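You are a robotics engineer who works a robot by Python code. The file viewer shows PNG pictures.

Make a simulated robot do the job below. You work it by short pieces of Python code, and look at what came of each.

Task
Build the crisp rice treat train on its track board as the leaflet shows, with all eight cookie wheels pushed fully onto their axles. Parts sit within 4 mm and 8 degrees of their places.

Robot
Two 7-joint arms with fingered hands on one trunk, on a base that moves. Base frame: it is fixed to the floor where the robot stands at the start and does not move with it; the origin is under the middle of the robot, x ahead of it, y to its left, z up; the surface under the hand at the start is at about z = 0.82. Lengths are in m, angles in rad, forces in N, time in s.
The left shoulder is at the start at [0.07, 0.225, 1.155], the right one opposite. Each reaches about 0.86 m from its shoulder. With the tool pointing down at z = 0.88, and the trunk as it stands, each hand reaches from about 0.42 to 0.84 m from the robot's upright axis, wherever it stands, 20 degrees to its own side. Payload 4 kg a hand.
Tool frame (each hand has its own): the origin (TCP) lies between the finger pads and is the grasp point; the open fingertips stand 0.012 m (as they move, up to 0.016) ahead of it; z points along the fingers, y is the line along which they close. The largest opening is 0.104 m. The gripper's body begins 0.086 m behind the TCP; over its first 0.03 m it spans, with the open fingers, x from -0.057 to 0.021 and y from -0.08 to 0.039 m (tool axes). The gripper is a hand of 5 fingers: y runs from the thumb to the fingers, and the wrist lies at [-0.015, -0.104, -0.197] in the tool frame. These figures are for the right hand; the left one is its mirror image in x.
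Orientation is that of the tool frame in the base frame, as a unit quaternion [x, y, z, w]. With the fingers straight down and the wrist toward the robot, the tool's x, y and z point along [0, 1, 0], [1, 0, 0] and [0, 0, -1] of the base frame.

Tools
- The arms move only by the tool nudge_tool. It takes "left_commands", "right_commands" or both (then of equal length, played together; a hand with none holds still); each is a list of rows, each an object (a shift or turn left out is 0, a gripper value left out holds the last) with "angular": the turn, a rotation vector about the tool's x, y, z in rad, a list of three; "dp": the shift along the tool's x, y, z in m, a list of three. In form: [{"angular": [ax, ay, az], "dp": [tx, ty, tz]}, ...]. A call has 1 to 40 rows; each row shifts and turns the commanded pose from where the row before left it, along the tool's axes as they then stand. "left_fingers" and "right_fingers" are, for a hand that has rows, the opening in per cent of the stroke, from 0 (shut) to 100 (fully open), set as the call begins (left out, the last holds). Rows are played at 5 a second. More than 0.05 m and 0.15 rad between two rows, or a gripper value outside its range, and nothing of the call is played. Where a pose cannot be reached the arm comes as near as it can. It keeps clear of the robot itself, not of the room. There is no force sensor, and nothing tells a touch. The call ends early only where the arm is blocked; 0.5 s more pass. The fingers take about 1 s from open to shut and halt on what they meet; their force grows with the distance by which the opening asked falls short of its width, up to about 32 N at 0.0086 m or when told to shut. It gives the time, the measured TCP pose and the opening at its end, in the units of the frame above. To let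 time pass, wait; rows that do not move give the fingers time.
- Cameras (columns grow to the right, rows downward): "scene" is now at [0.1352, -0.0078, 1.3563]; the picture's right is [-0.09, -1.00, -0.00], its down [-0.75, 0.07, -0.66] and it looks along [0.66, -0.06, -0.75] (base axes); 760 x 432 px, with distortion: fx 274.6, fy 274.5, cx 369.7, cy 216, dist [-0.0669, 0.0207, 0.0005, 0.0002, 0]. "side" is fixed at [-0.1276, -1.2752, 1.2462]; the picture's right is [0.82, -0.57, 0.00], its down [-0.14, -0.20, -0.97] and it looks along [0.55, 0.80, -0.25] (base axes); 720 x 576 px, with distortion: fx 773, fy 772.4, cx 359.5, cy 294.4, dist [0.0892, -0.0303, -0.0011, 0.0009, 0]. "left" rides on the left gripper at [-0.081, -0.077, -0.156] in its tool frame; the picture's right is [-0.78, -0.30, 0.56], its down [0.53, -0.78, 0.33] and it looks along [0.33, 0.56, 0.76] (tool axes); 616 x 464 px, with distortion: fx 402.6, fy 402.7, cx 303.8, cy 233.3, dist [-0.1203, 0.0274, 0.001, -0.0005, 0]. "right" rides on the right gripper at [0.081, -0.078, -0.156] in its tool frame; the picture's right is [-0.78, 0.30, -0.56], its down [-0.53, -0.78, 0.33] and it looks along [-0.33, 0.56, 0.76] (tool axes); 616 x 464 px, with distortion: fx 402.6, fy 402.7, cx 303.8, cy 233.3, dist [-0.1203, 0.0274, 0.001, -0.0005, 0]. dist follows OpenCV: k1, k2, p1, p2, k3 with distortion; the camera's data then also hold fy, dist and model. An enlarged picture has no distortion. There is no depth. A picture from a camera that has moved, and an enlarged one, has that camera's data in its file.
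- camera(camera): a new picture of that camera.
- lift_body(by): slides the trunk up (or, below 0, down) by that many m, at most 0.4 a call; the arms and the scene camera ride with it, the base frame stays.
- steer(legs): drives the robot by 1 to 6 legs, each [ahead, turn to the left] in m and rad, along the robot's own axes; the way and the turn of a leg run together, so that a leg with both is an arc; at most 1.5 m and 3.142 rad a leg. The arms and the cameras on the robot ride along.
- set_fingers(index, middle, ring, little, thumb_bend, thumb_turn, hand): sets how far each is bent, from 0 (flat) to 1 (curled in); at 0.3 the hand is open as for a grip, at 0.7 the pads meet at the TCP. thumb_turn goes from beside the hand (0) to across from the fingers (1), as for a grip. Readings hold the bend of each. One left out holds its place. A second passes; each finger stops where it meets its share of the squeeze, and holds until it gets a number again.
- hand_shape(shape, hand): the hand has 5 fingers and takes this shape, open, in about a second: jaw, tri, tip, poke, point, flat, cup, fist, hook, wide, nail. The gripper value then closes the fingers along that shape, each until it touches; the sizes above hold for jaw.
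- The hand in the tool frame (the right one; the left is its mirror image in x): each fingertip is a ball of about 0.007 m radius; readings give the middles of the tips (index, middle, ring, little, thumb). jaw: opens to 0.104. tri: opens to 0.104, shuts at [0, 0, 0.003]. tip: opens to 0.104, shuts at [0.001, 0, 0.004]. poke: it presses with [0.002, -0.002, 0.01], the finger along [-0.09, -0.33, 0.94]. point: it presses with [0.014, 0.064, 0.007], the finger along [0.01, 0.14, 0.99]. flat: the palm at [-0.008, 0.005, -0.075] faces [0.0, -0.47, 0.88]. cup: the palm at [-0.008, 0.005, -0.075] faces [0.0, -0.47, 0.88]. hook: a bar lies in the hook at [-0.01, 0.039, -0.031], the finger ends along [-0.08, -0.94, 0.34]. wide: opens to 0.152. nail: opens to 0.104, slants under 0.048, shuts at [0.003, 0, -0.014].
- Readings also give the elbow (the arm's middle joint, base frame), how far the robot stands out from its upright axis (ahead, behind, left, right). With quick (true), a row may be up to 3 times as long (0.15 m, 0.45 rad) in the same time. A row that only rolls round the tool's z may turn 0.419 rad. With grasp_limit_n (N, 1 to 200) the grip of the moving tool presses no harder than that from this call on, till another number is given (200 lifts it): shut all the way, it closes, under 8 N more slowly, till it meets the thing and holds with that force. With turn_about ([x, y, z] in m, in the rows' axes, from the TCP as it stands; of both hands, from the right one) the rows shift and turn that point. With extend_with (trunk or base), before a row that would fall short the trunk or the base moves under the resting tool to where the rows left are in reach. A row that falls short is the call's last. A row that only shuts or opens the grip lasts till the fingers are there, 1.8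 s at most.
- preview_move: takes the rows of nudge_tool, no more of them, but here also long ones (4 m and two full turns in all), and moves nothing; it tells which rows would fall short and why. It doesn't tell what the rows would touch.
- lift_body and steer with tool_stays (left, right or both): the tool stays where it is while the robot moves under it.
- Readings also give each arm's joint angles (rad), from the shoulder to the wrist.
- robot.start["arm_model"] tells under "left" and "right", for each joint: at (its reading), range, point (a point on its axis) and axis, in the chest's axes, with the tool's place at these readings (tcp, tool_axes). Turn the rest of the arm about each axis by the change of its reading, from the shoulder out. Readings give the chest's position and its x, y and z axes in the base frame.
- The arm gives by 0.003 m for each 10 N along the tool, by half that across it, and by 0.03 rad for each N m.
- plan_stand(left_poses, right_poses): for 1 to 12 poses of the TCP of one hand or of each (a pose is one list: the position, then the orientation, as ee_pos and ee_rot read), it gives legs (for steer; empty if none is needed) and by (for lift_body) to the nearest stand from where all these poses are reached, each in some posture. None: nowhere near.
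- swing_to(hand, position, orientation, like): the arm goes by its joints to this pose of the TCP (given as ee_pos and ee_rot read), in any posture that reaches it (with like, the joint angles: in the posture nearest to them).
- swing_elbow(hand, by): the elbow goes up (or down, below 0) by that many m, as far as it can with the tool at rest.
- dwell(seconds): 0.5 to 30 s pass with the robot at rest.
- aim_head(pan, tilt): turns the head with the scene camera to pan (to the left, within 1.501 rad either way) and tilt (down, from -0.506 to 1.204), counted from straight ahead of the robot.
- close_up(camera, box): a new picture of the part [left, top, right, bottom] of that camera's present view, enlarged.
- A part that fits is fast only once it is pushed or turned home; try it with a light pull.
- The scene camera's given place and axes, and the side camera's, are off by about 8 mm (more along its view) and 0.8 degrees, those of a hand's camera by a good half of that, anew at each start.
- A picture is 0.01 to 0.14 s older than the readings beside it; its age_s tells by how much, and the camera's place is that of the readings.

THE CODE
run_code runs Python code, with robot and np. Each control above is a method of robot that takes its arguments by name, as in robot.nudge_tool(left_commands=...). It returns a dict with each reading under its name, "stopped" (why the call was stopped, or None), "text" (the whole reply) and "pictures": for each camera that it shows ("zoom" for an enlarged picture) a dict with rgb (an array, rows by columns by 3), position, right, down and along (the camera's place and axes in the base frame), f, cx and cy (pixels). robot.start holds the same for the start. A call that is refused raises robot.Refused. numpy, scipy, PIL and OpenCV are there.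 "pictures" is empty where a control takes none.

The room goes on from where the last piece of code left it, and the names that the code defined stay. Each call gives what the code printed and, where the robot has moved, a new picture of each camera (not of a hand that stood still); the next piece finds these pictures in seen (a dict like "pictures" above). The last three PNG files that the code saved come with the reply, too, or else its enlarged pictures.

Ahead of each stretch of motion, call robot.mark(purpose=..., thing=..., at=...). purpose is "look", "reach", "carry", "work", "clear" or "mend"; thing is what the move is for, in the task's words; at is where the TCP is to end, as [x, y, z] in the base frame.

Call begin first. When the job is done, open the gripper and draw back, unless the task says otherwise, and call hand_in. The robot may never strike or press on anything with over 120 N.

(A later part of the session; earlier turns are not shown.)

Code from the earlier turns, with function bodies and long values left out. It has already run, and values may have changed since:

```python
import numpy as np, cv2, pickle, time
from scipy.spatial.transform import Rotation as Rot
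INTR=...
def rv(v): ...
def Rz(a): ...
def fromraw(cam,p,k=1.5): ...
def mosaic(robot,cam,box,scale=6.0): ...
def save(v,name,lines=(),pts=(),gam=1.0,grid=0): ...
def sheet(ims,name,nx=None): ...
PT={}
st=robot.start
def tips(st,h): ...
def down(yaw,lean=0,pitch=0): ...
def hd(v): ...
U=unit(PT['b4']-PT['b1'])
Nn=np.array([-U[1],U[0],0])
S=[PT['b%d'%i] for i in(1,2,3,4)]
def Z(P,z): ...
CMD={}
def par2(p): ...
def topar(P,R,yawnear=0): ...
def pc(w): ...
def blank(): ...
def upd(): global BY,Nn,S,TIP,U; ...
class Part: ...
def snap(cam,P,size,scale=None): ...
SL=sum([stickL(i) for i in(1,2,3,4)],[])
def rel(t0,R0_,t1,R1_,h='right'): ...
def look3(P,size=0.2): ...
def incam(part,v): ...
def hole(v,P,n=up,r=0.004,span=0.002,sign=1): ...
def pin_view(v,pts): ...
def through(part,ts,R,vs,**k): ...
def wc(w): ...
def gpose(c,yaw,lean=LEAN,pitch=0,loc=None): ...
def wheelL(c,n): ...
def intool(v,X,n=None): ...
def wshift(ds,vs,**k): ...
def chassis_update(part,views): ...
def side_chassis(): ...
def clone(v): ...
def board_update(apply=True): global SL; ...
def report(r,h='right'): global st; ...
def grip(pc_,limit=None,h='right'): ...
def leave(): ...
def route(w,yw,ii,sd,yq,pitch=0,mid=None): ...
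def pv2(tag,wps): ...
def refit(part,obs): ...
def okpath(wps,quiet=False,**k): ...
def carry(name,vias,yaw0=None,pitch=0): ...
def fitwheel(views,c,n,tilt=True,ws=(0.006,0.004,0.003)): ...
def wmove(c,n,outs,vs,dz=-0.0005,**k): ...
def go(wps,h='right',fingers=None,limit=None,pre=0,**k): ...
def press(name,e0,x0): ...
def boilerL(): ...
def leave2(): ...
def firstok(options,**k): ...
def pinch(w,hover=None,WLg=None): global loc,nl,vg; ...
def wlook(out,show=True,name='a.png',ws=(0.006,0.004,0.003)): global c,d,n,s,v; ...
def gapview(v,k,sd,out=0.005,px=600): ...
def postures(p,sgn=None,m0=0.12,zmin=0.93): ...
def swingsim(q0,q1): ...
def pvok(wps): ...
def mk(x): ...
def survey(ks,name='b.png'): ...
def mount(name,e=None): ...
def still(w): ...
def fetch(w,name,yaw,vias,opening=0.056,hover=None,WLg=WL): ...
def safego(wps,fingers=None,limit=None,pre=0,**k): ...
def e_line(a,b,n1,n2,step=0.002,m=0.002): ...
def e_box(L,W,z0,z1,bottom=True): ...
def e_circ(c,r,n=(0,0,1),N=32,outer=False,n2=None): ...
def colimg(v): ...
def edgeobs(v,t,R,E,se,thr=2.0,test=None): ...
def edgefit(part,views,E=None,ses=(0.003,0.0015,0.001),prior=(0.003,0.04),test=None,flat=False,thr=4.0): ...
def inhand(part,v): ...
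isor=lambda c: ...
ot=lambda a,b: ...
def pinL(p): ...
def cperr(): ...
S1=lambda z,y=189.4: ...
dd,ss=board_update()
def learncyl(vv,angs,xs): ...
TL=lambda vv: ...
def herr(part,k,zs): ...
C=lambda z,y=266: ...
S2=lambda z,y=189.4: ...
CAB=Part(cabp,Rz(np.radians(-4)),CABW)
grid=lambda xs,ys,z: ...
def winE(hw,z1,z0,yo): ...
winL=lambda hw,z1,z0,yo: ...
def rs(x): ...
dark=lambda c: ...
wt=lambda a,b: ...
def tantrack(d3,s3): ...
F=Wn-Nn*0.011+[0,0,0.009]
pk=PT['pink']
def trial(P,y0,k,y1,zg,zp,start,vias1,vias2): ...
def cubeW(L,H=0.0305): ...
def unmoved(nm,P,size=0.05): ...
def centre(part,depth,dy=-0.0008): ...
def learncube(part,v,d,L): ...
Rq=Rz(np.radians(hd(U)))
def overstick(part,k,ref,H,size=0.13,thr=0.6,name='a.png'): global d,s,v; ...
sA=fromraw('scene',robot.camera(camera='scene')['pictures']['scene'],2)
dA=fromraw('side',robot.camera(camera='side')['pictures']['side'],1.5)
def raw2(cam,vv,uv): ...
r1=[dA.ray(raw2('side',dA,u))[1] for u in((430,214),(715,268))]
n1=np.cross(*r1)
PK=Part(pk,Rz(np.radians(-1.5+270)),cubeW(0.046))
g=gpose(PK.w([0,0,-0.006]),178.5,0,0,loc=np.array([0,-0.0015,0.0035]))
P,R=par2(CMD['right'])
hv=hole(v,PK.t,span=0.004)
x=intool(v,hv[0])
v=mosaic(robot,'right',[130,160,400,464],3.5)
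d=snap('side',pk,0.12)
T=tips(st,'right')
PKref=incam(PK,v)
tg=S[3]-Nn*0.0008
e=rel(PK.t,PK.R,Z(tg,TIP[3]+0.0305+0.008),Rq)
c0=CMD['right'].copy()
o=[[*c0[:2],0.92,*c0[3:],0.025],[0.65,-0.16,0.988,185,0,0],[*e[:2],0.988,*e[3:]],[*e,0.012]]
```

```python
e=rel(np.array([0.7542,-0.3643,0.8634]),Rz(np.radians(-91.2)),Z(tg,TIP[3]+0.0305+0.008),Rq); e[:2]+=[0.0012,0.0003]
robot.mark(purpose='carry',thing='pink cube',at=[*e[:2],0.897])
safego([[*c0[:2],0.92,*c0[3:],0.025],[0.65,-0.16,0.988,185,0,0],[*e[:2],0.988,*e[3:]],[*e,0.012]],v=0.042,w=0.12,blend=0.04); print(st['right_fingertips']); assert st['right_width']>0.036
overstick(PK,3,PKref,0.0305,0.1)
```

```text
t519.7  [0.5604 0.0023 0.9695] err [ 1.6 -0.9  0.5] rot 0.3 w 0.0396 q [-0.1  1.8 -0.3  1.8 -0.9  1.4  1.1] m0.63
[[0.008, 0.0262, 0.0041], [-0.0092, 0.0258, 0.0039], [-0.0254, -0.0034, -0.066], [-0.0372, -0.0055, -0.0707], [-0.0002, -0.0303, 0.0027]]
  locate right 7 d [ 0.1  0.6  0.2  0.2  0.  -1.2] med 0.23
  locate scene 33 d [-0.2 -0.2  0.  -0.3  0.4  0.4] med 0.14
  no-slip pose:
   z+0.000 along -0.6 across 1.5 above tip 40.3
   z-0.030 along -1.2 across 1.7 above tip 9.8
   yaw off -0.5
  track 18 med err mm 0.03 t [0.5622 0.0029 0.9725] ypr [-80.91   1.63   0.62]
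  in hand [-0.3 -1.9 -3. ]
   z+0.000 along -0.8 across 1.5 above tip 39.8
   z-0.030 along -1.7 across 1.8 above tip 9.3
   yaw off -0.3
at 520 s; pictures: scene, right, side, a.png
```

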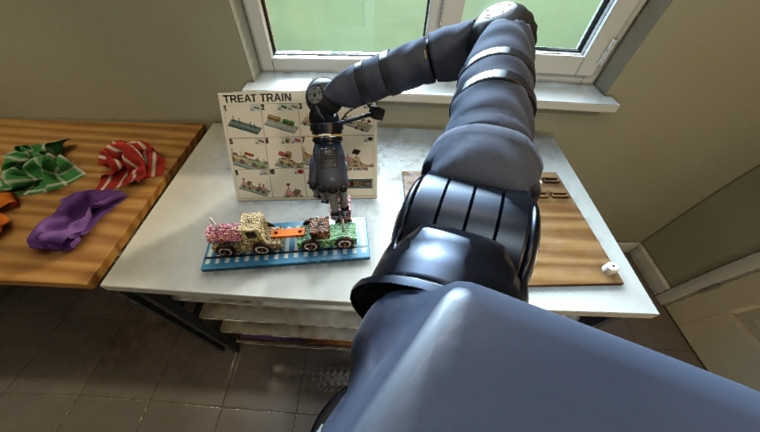

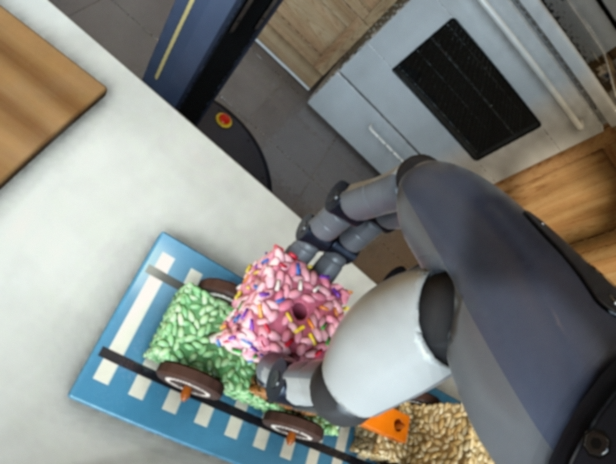

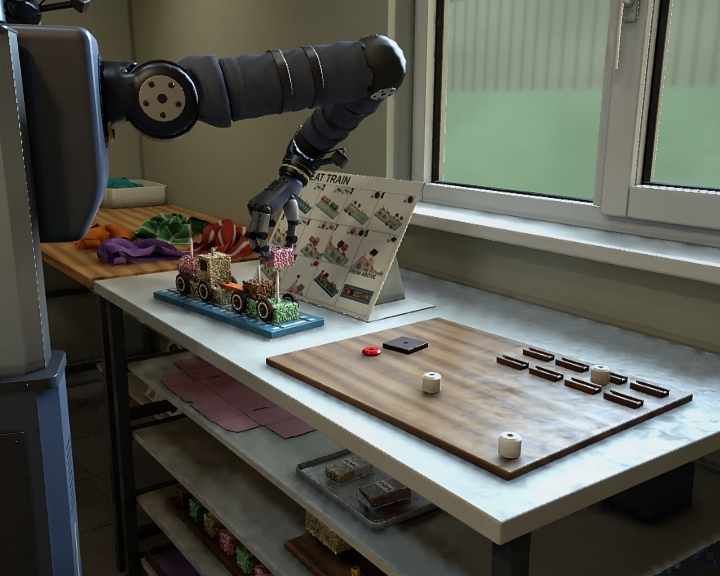

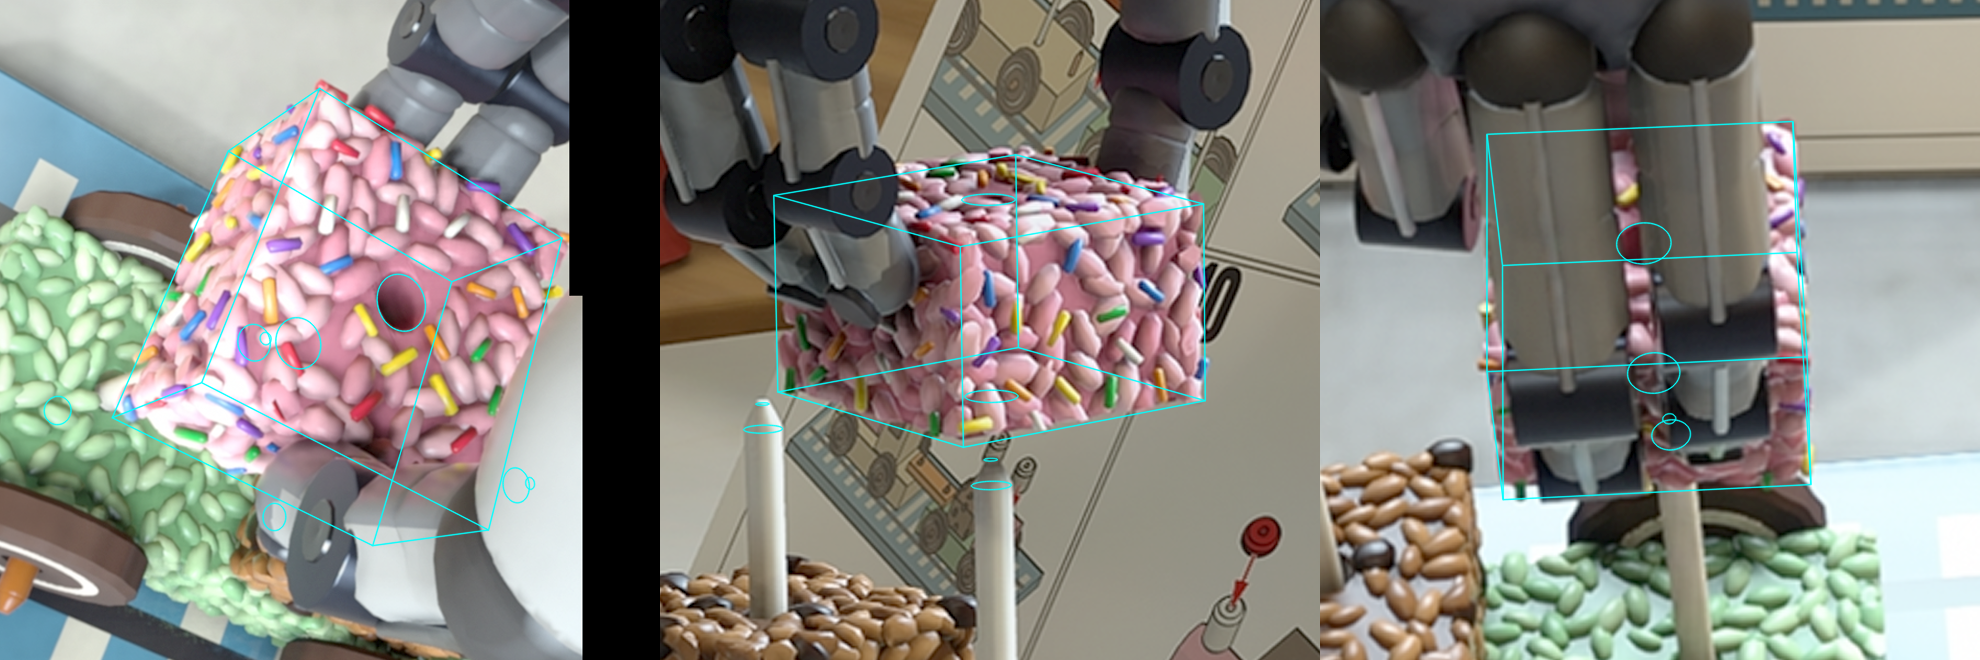

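```python
PK.R=Rot.from_euler('ZYX',[-80.9,1.0,0.4],degrees=True).as_matrix(); PK.t=PK.t+[0,0,0.0003]; learncube(PK,v,d,0.046); PKref=incam(PK,v)
tg=S[3]-Nn*0.0005; through(PK,[Z(tg,0.967),Z(tg,0.952),Z(tg,0.917)],Rq,[0.003,0.005,0.008]); print(st['right_fingertips'])
overstick(PK,3,PKref,0.0305,0.1,thr=0.7)
```

```text
t522.5  [0.5564 0.0013 0.9132] err [-0.6 -0.7  0. ] rot 0.3 w 0.039 q [-0.1  1.5 -0.2  1.8 -1.1  1.5  1.2] m0.50
[[0.0075, 0.0252, 0.0037], [-0.0091, 0.0248, 0.0037], [-0.0254, -0.0034, -0.066], [-0.0372, -0.0055, -0.0707], [-0.0014, -0.031, 0.0032]]
  locate right 7 d [ 0.1 -0.2 -0.4  0.7 -0.  -1.9] med 0.33
  locate scene 26 d [ 0.  -0.2  0.1 -0.3  0.1  0. ] med 0.15
  no-slip pose:
   z+0.000 along 0.0 across -1.8 above tip -16.2
   z-0.030 along 0.0 across -1.6 above tip -46.7
   yaw off 0.2
  track 19 med err mm 0.03 t [0.5605 0.0021 0.9166] ypr [-79.72   0.13  -0.25]
  in hand [-0.1 -4.1 -3.5]
   z+0.000 along -0.3 across -0.4 above tip -16.1
   z-0.030 along -0.4 across -0.5 above tip -46.6
   yaw off 0.9
at 523 s; pictures: scene, right, side, a.png
```

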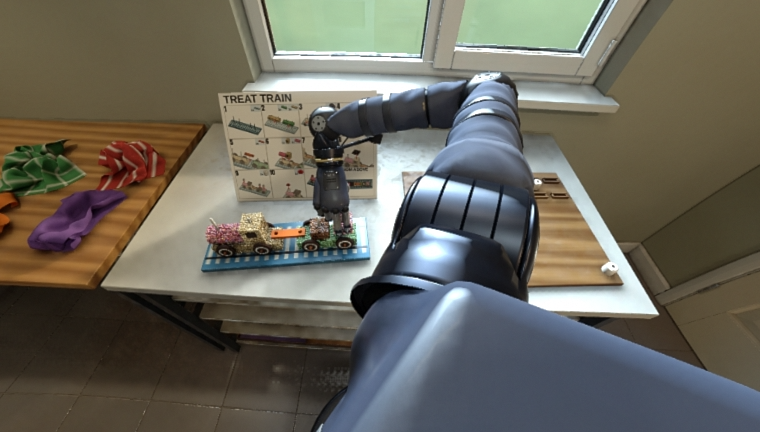

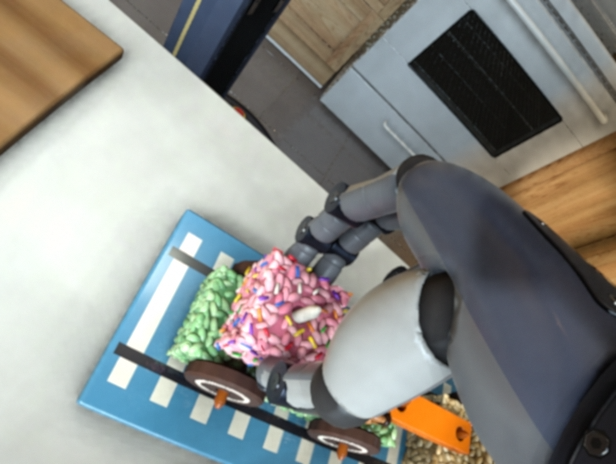

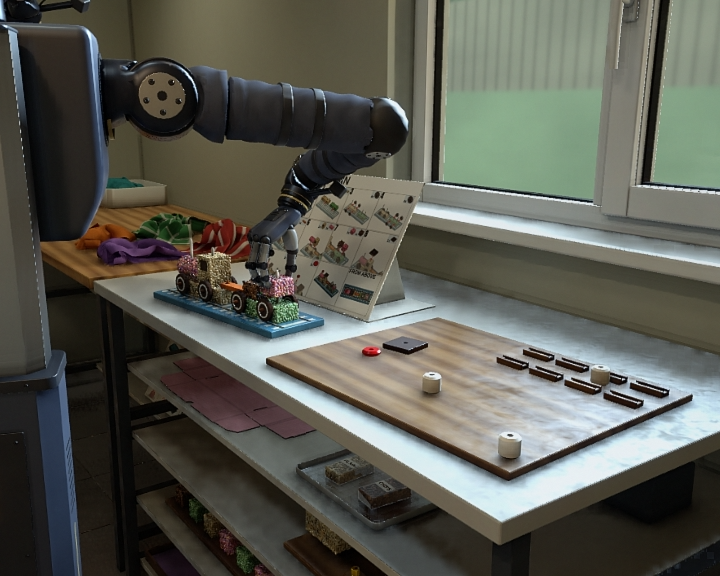

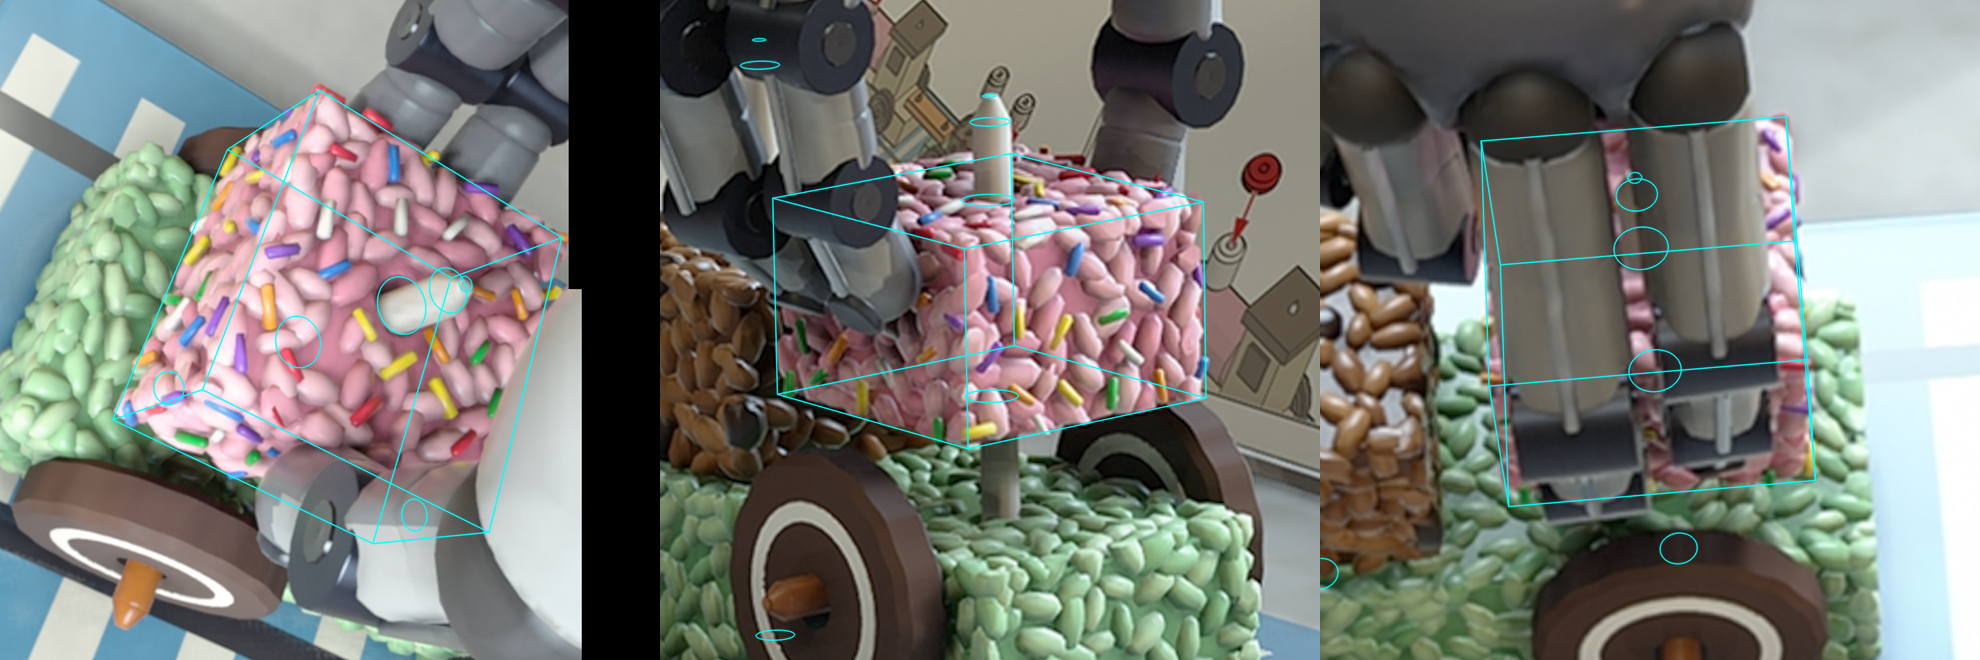

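```python
t0=PK.t.copy(); through(PK,[Z(t0+Nn*0.001,0.909),Z(t0+Nn*0.001,0.9005)],Rz(np.radians(-80.4)),[0.004,0.003]); print(st['right_fingertips'])
overstick(PK,3,PKref,0.0305,0.1,thr=0.7,name='b.png'); assert PK.t[2]<0.9025
robot.mark(purpose='clear',thing='pink cube',at=[*CMD['right'][:2],0.965]); grip(pc(0.060))
v,d,s=look3(PK.t-[0,0,0.02],0.2); PK.track([v,s,d],thr=0.7); herr(PK,3,(0,-0.0305))
sheet([save(vv.around(PK.w([0,0,-0.02]),0.12,660),None,lines=PK.lines()+SL,gam=0.7) for vv in(v,d,s)],'a.png')
survey([(1,-1),(2,-1),(3,-1)],'c.png')
c0=CMD['right'].copy(); up0=[*c0[:2],0.97,*c0[3:]]; rf=PT['roof']; print(hd(PT['rFL']-PT['rNL']),hd(PT['rFR']-PT['rNR']))
for nm,(y,ln,pt) in dict(b=(279.4,0,0),b10=(279.4,10,0),c=(99.4,-35,0),e=(189.4,0,0),e2=(189.4,0,25),f=(234,0,0)).items():
    w=[up0,[*(F-Nn*0.05)[:2],0.97,y,ln,pt],[*(F-Nn*0.02),y,ln,pt],[*F,y,ln,pt],[*(F-Nn*0.03)[:2],0.98,y,ln,pt]]
    k=pvok(w); print(nm,np.round(down(y,ln,pt)[:,2],2),k)
    if k[0]==99:
        for yy in(104.4,194.4,284.4): print('    roof',yy,pvok(w+[[0.58,-0.05,0.99,(y+yy)/2,0,0],[*rf[:2],0.95,yy,0,0],[*rf[:2],0.825,yy,0,0]]))
```

```text
t523.9  [0.5569 0.0001 0.8988] err [-1.1 -2.1  1.8] rot 0.2 w 0.0385 q [-0.1  1.4 -0.2  1.8 -1.2  1.5  1.2] m0.48
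[[0.0084, 0.0261, 0.0038], [-0.0093, 0.0258, 0.004], [-0.0254, -0.0034, -0.066], [-0.0372, -0.0055, -0.0707], [-0.0005, -0.0301, 0.0026]]
  locate right 7 d [ 0.6  0.5 -0.  -0.   0.4 -1.1] med 0.4
  locate scene 26 d [-0.  -0.1  0.1 -0.2  0.2  0.2] med 0.11
  no-slip pose:
   z+0.000 along 0.3 across -1.1 above tip -31.9
   z-0.030 along 0.5 across -1.0 above tip -62.4
   yaw off -0.2
  track 13 med err mm 0.01 t [0.5606 0.0013 0.9007] ypr [-80.54  -0.18  -0.03]
  in hand [-0.6 -3.8 -1.9]
   z+0.000 along 0.5 across -0.4 above tip -32.0
   z-0.030 along 0.6 across -0.4 above tip -62.5
   yaw off 0.1
t525.6  [0.5566 0.0002 0.8987] err [-1.4 -2.   1.7] rot 0.2 w 0.061 q [-0.1  1.4 -0.2  1.8 -1.2  1.5  1.2] m0.48
  locate right 7 d [ 0.5  0.5 -0.1  0.4  0.2 -2.6] med 0.59
  locate scene 26 d [-0.1 -0.1  0.1 -0.2  0.2  0.2] med 0.14
  track 13 med err mm 0.01 t [0.5605 0.0014 0.8994] ypr [-80.71  -0.13  -0.14]
   z+0.000 along 0.4 across -0.4 above tip -33.3
   z-0.030 along 0.4 across -0.5 above tip -63.8
   yaw off -0.1
  board moved: stick1 [-0.  0.  0.] stick4 [-0.2  0.   0. ] 30
  track 6 med err mm 0.05 t [0.5274 0.2148 0.867 ] ypr [99.38  0.    0.  ]
  track 6 med err mm 0.01 t [0.5504 0.0592 0.8672] ypr [-80.95   0.     0.  ]
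  wheel [0.4983 0.1972 0.8605] hd 9.2 tilt -0.1 [72, 72] res 0.14
1 -1  vs axle: out 6.6 along -0.4 up -1.8 mm; yaw -0.2 tilt 0.1
  wheel [0.5171 0.0791 0.8604] hd 9.7 tilt -0.1 [72, 72] res 0.20
2 -1  vs axle: out 4.7 along -0.2 up -2.1 mm; yaw 0.7 tilt 0.1
  wheel [ 0.5308 -0.0038  0.8604] hd 9.4 tilt -0.1 [65, 72] res 0.19
3 -1  vs axle: out 4.3 along -0.0 up -2.1 mm; yaw 0.3 tilt 0.1
14.300580975485895 14.134172831468266
b [ 0.  0. -1.] (99, '')
    roof 104.4 (99, '')
    roof 194.4 (99, '')
    roof 284.4 (5, ' 6: joint 3, 6 at its end (1 is at the s')
b10 [ 0.17  0.03 -0.98] (99, '')
    roof 104.4 (99, '')
    roof 194.4 (99, '')
    roof 284.4 (5, ' 6: joint 3, 6 at its end (1 is at the s')
c [ 0.57  0.09 -0.82] (2, ' 3: joint 1, 2 at its end (1 is at the s')
e [ 0.  0. -1.] (99, '')
    roof 104.4 (99, '')
    roof 194.4 (99, '')
    roof 284.4 (99, '')
e2 [ 0.42  0.07 -0.91] (99, '')
    roof 104.4 (99, '')
    roof 194.4 (99, '')
    roof 284.4 (99, '')
f [ 0.  0. -1.] (99, '')
    roof 104.4 (99, '')
    roof 194.4 (99, '')
    roof 284.4 (5, ' 6: joint 6 at its end (1 is at the shou')
at 526 s; pictures: scene, right, side, b.png, a.png, c.png
```

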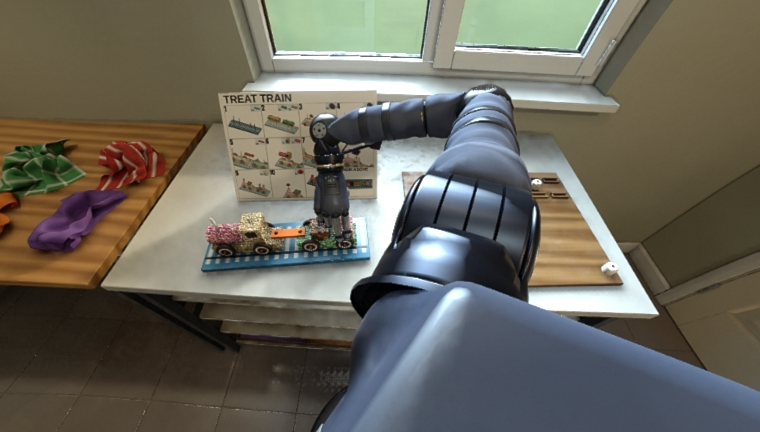

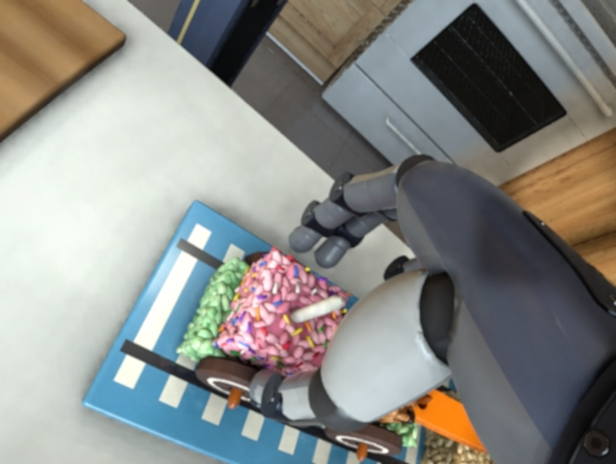

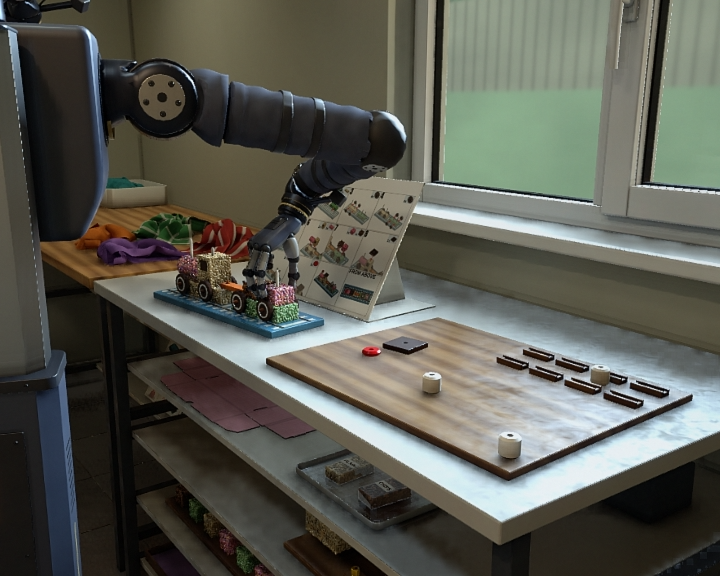

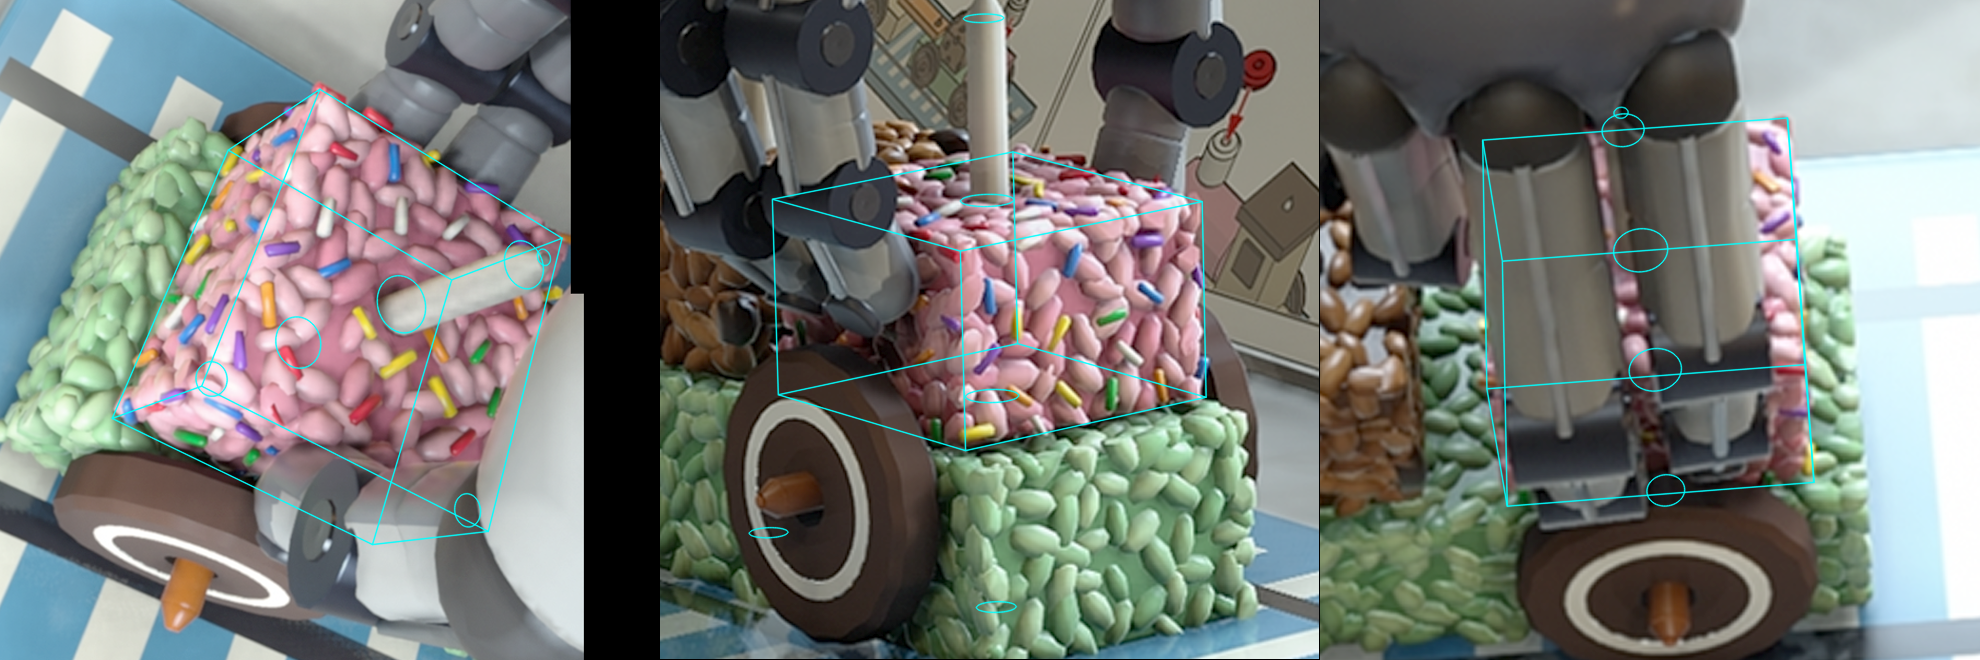

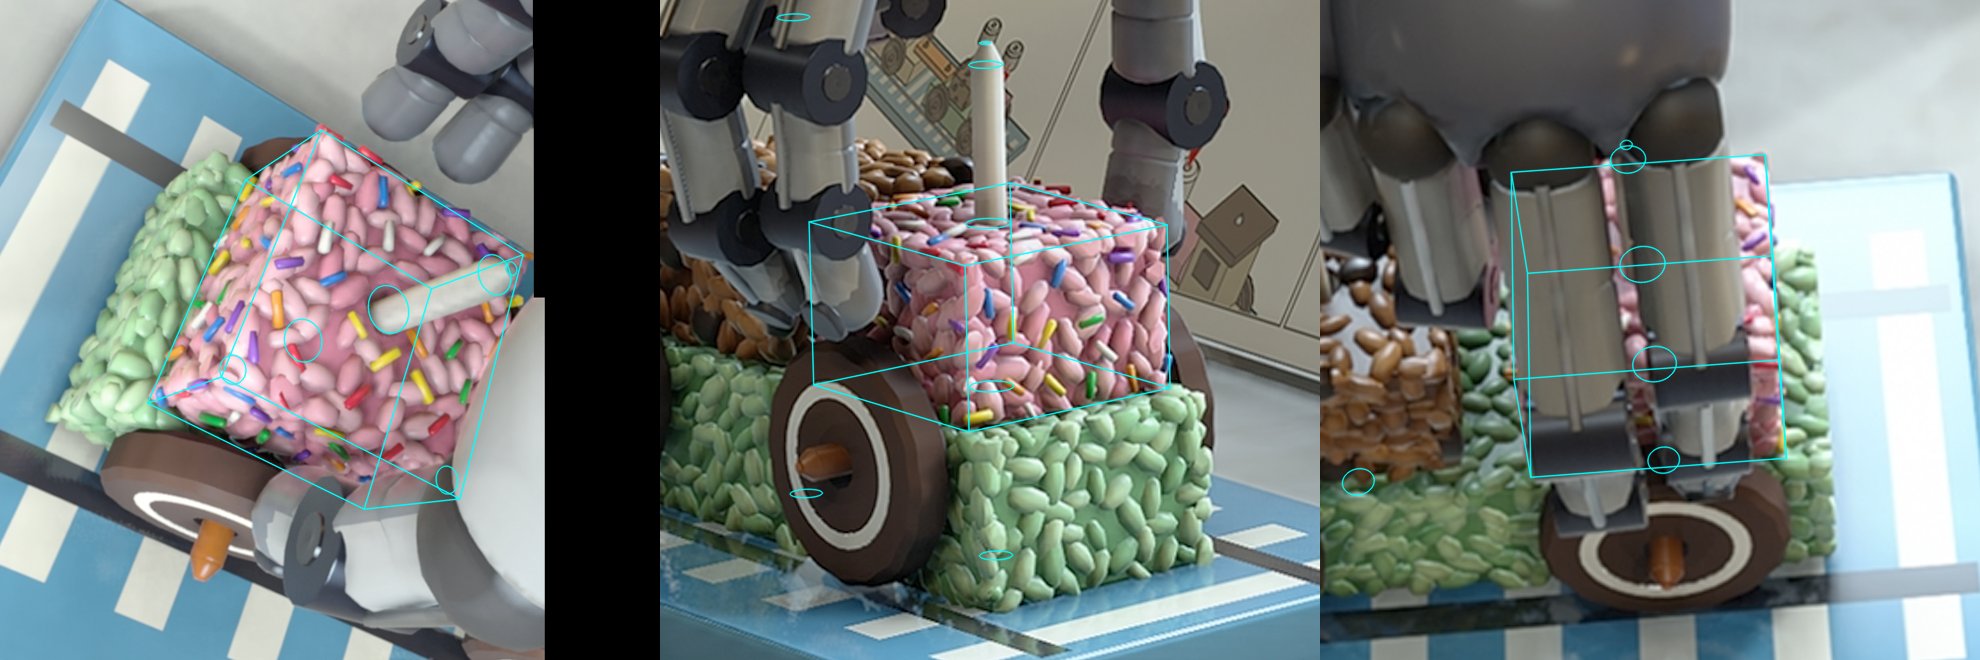

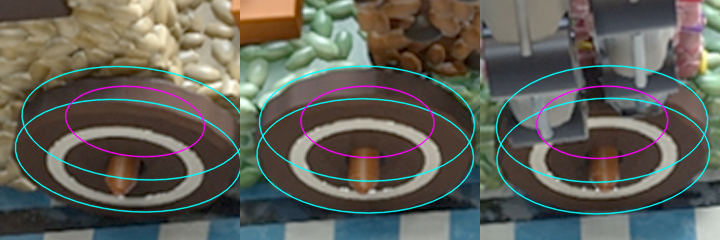

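```python
Wn=np.array([0.4983,0.1972,0.8605])
Rp=rv(np.cross([0,0,-1.],Nn)*np.radians(14))@down(hd(Nn)+360-107.5); print(Rp[:,2],topar([0,0,0],Rp,260))
mid=np.array([0.0045,-0.0003,0.0035])
def ppose(gap,dz=0.0015): return topar(Wn+[0,0,dz]-Nn*(0.004+0.0073+gap)-Rp@mid,Rp,260)
pa=ppose(0.03); w=[[*c0[:2],0.92,*c0[3:],0.016],[*c0[:2],0.975,*c0[3:],0.03],[0.47,0.12,0.975,235,0,0],[*pa[:2],0.93,*pa[3:]],[*ppose(0.018,0.01),0.02],[*ppose(0.006),0.008]]
print(okpath(w+[[*ppose(-0.004)]],v=0.045,blend=0.03), pvok(w+[ppose(-0.004),ppose(0.01),[*pa[:2],0.97,*pa[3:]],[0.56,-0.05,0.99,220,0,0],[*rf[:2],0.95,194.3,0,0],[*rf[:2],0.84,194.3,0,0],[*rf[:2],0.98,194.3,0,0],[*S[1][:2],0.98,189.4,0,0],[*S[1][:2],0.935,189.4,0,0]])); blank()
```

```text
[ 0.2387  0.0395 -0.9703] [  0.       0.       0.     261.4019  13.3398   4.2877]
True (99, '')
at 526 s; pictures: scene, side, z.png
```

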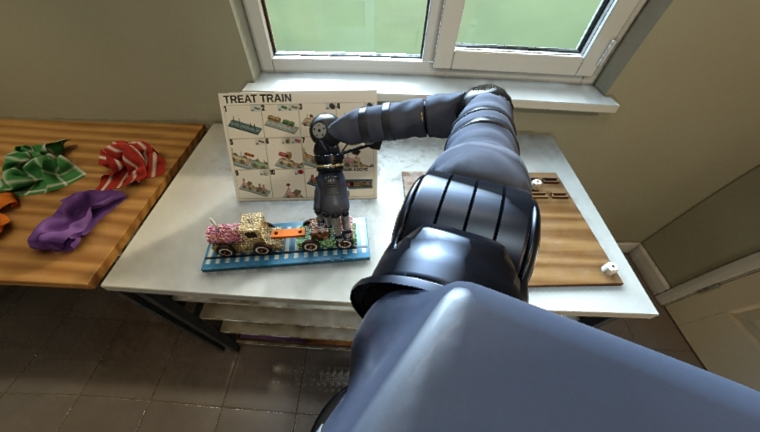

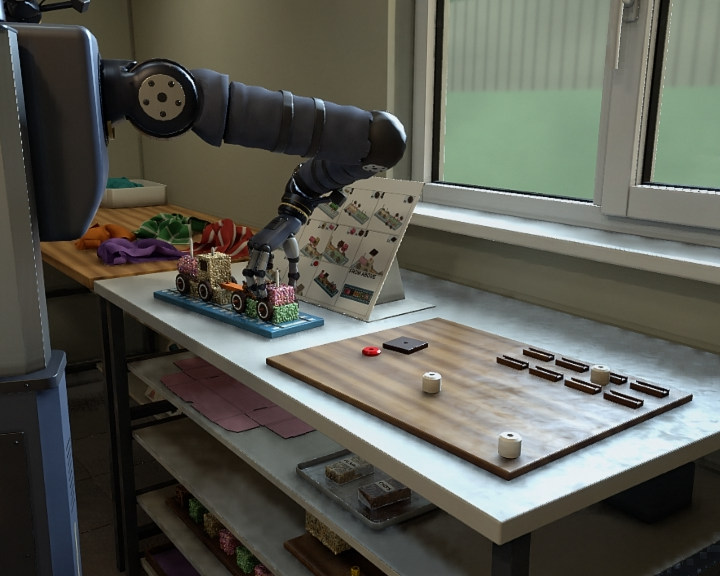

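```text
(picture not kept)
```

```python
safego([[*c0[:2],0.92,*c0[3:],0.016],[*c0[:2],0.956,*c0[3:],0.03]],blend=0.01)
robot.mark(purpose='mend',thing='engine rear wheel (nudged out 1 mm by the cab)',at=ppose(-0.003)[:3])
safego([[c0[0]-0.03,c0[1]+0.03,0.978,200,0,0],[0.465,0.13,0.97,238,5,2],[*pa[:2],0.925,*pa[3:]],[*ppose(0.018,0.01),0.02],[*ppose(0.006),0.008]],fingers=pc(0.014),v=0.045,blend=0.03)
print(st['right_fingertips']); T=tips(st,'right'); print('tips: along',np.round((T[[0,1,4]]-Wn)@U*1e3,1),'off face',np.round(-(T[[0,1,4]]-Wn)@Nn*1e3-4-7.2,1),'up',np.round((T[[0,1,4]]-Wn)[:,2]*1e3,1))
v,d,s=look3(Wn+[0,0,0.02],0.14)
sheet([save(vv.around(Wn+[0,0,0.012]-Nn*0.008,0.11,660),None,lines=wheelL(Wn,Nn)+TL(vv),gam=0.65) for vv in(v,d,s)],'a.png')
```

```text
t526.9  [ 0.5579 -0.0003  0.9562] err [-0.1 -2.5  0.2] rot 0.2 w 0.061 q [-0.2  1.7 -0.2  1.8 -0.9  1.4  1.2] m0.59
t530.5  [0.4737 0.193  0.8652] err [-2.3 -1.6  0.9] rot 0.5 w 0.0128 q [ 1.4  0.6 -1.8  1.5 -1.5  1.8  0.7] m0.23
[[0.0094, 0.0139, 0.0038], [-0.0073, 0.0138, 0.0029], [-0.0256, -0.0071, -0.0548], [-0.036, -0.0084, -0.062], [-0.0003, -0.0153, 0.0031]]
tips: along [ 16.2  11.1 -14.6] off face [ 8.2 23.9  8.9] up [ 2.1 -0.7  2.7]
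  locate right 9 d [ 0.7 -0.1  0.7 -0.1  0.3  0.4] med 0.44
  locate scene 8 d [ 0.1 -0.  -0.1 -0.   0.1 -0.1] med 0.16
at 530 s; pictures: scene, right, side, a.png
```

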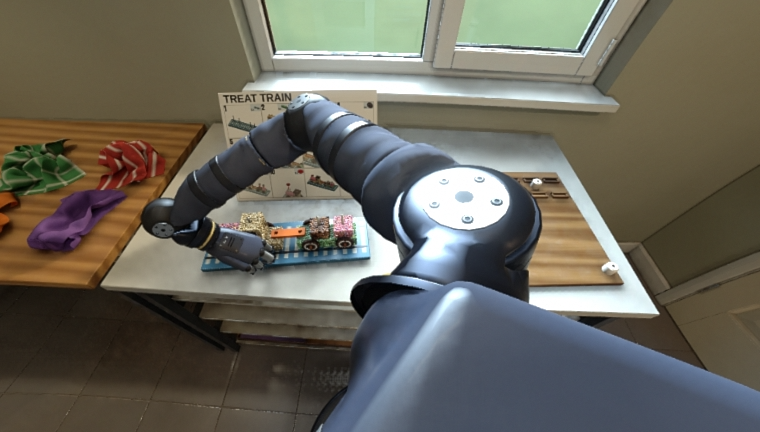

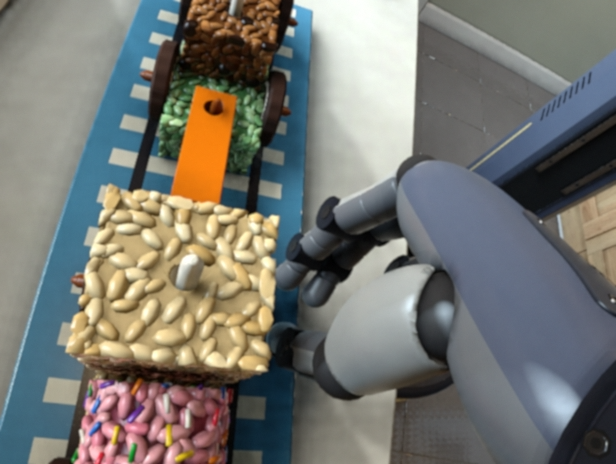

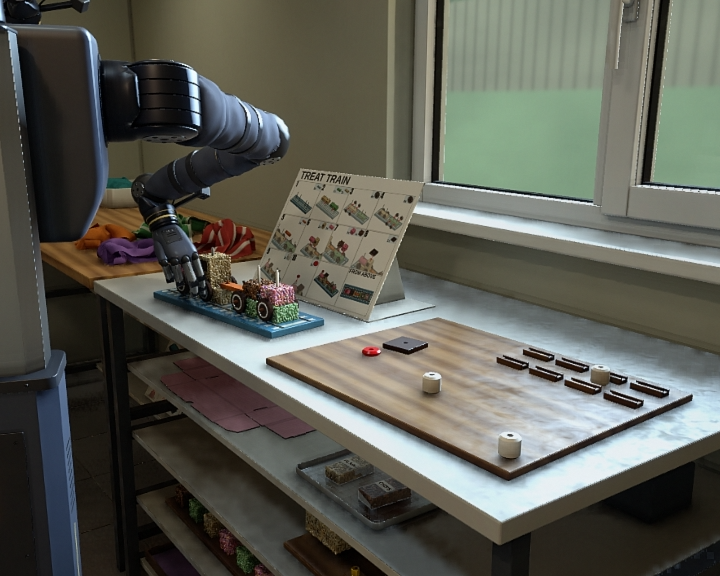

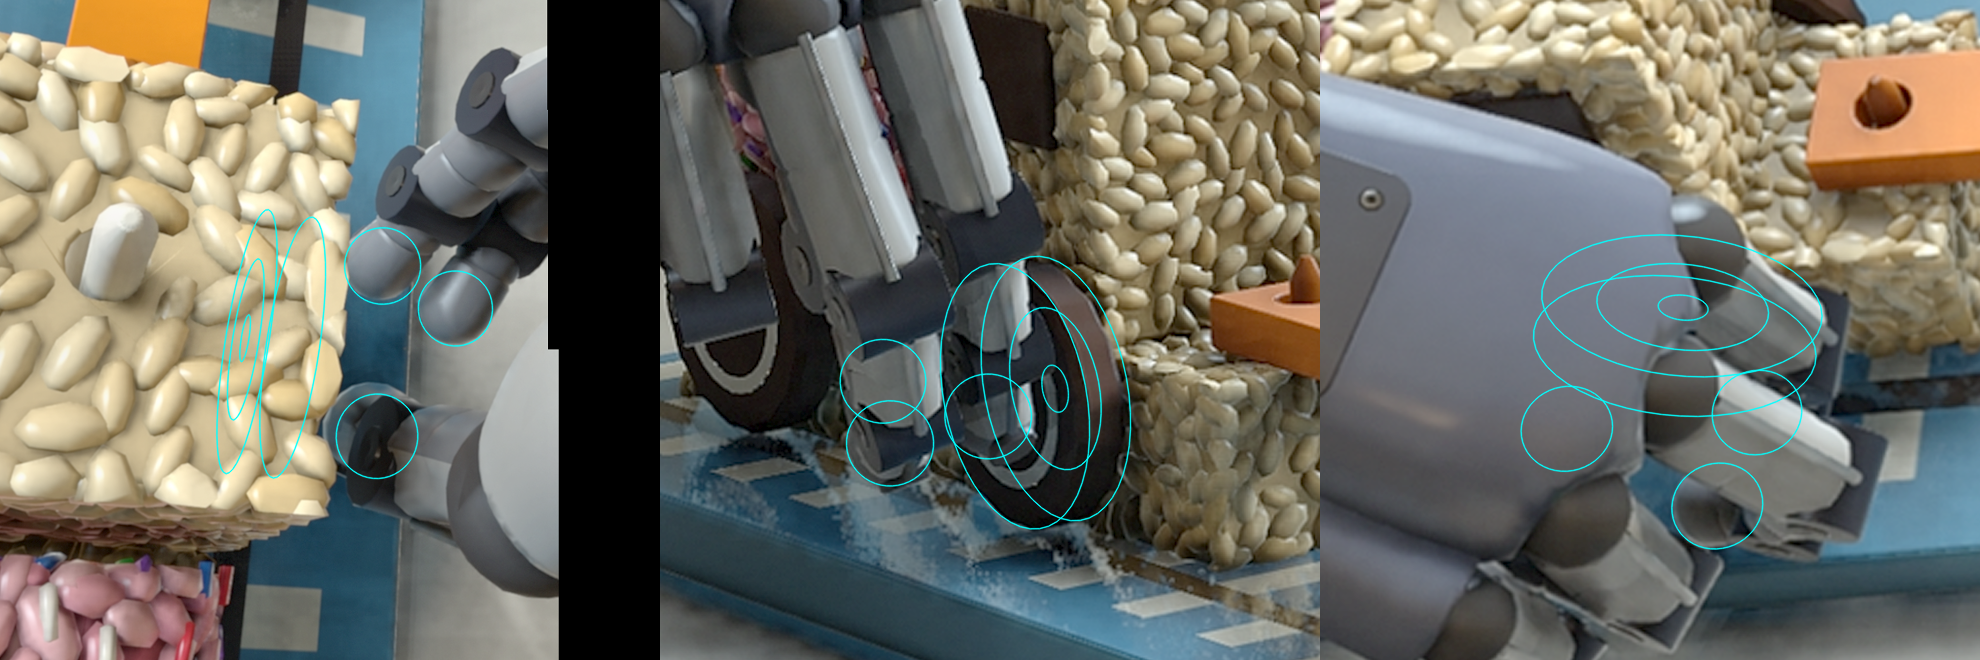

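```python
d_before=d; c0=CMD['right'].copy()
go([[*(c0[:3]+Nn*0.006-U*0.0006+[0,0,-0.001]),*c0[3:],0.004],[*(c0[:3]+Nn*0.0103-U*0.0006+[0,0,-0.001]),*c0[3:],0.0018]],blend=0.001,ease=False)
print(st['right_fingertips']); T=tips(st,'right'); print('off face',np.round(-(T[[0,1,4]]-Wn)@Nn*1e3-4-7.2,1))
v,d,s=look3(Wn+[0,0,0.02],0.14); A_=np.array([0.4996,0.1974,0.8605])
sheet([save(vv.around(A_+[0.01,-0.01,0.003],0.07,660),None,gam=0.6,grid=50) for vv in(dd,d_before,d)]+[save(vv.around(Wn+[0,0,0.03],0.12,660),None,lines=CAB.lines(),gam=0.7) for vv in(v,d,s)],'a.png',3)
```

```text
t531.7  [0.4837 0.1952 0.8639] err [-2.4 -1.7  0.6] rot 0.5 w 0.0123 q [ 1.4  0.6 -1.8  1.4 -1.5  1.8  0.7] m0.23
[[0.0094, 0.0139, 0.0038], [-0.0073, 0.0138, 0.0029], [-0.0256, -0.0071, -0.0548], [-0.036, -0.0084, -0.062], [-0.0007, -0.0148, 0.0026]]
off face [-2.  13.6 -0.7]
  locate right 10 d [-0.  -0.1 -0.5  0.2  0.1  1. ] med 0.51
  locate scene 10 d [ 0.1 -0.  -0.1 -0.1  0.1 -0. ] med 0.18
at 532 s; pictures: scene, right, side, a.png
```

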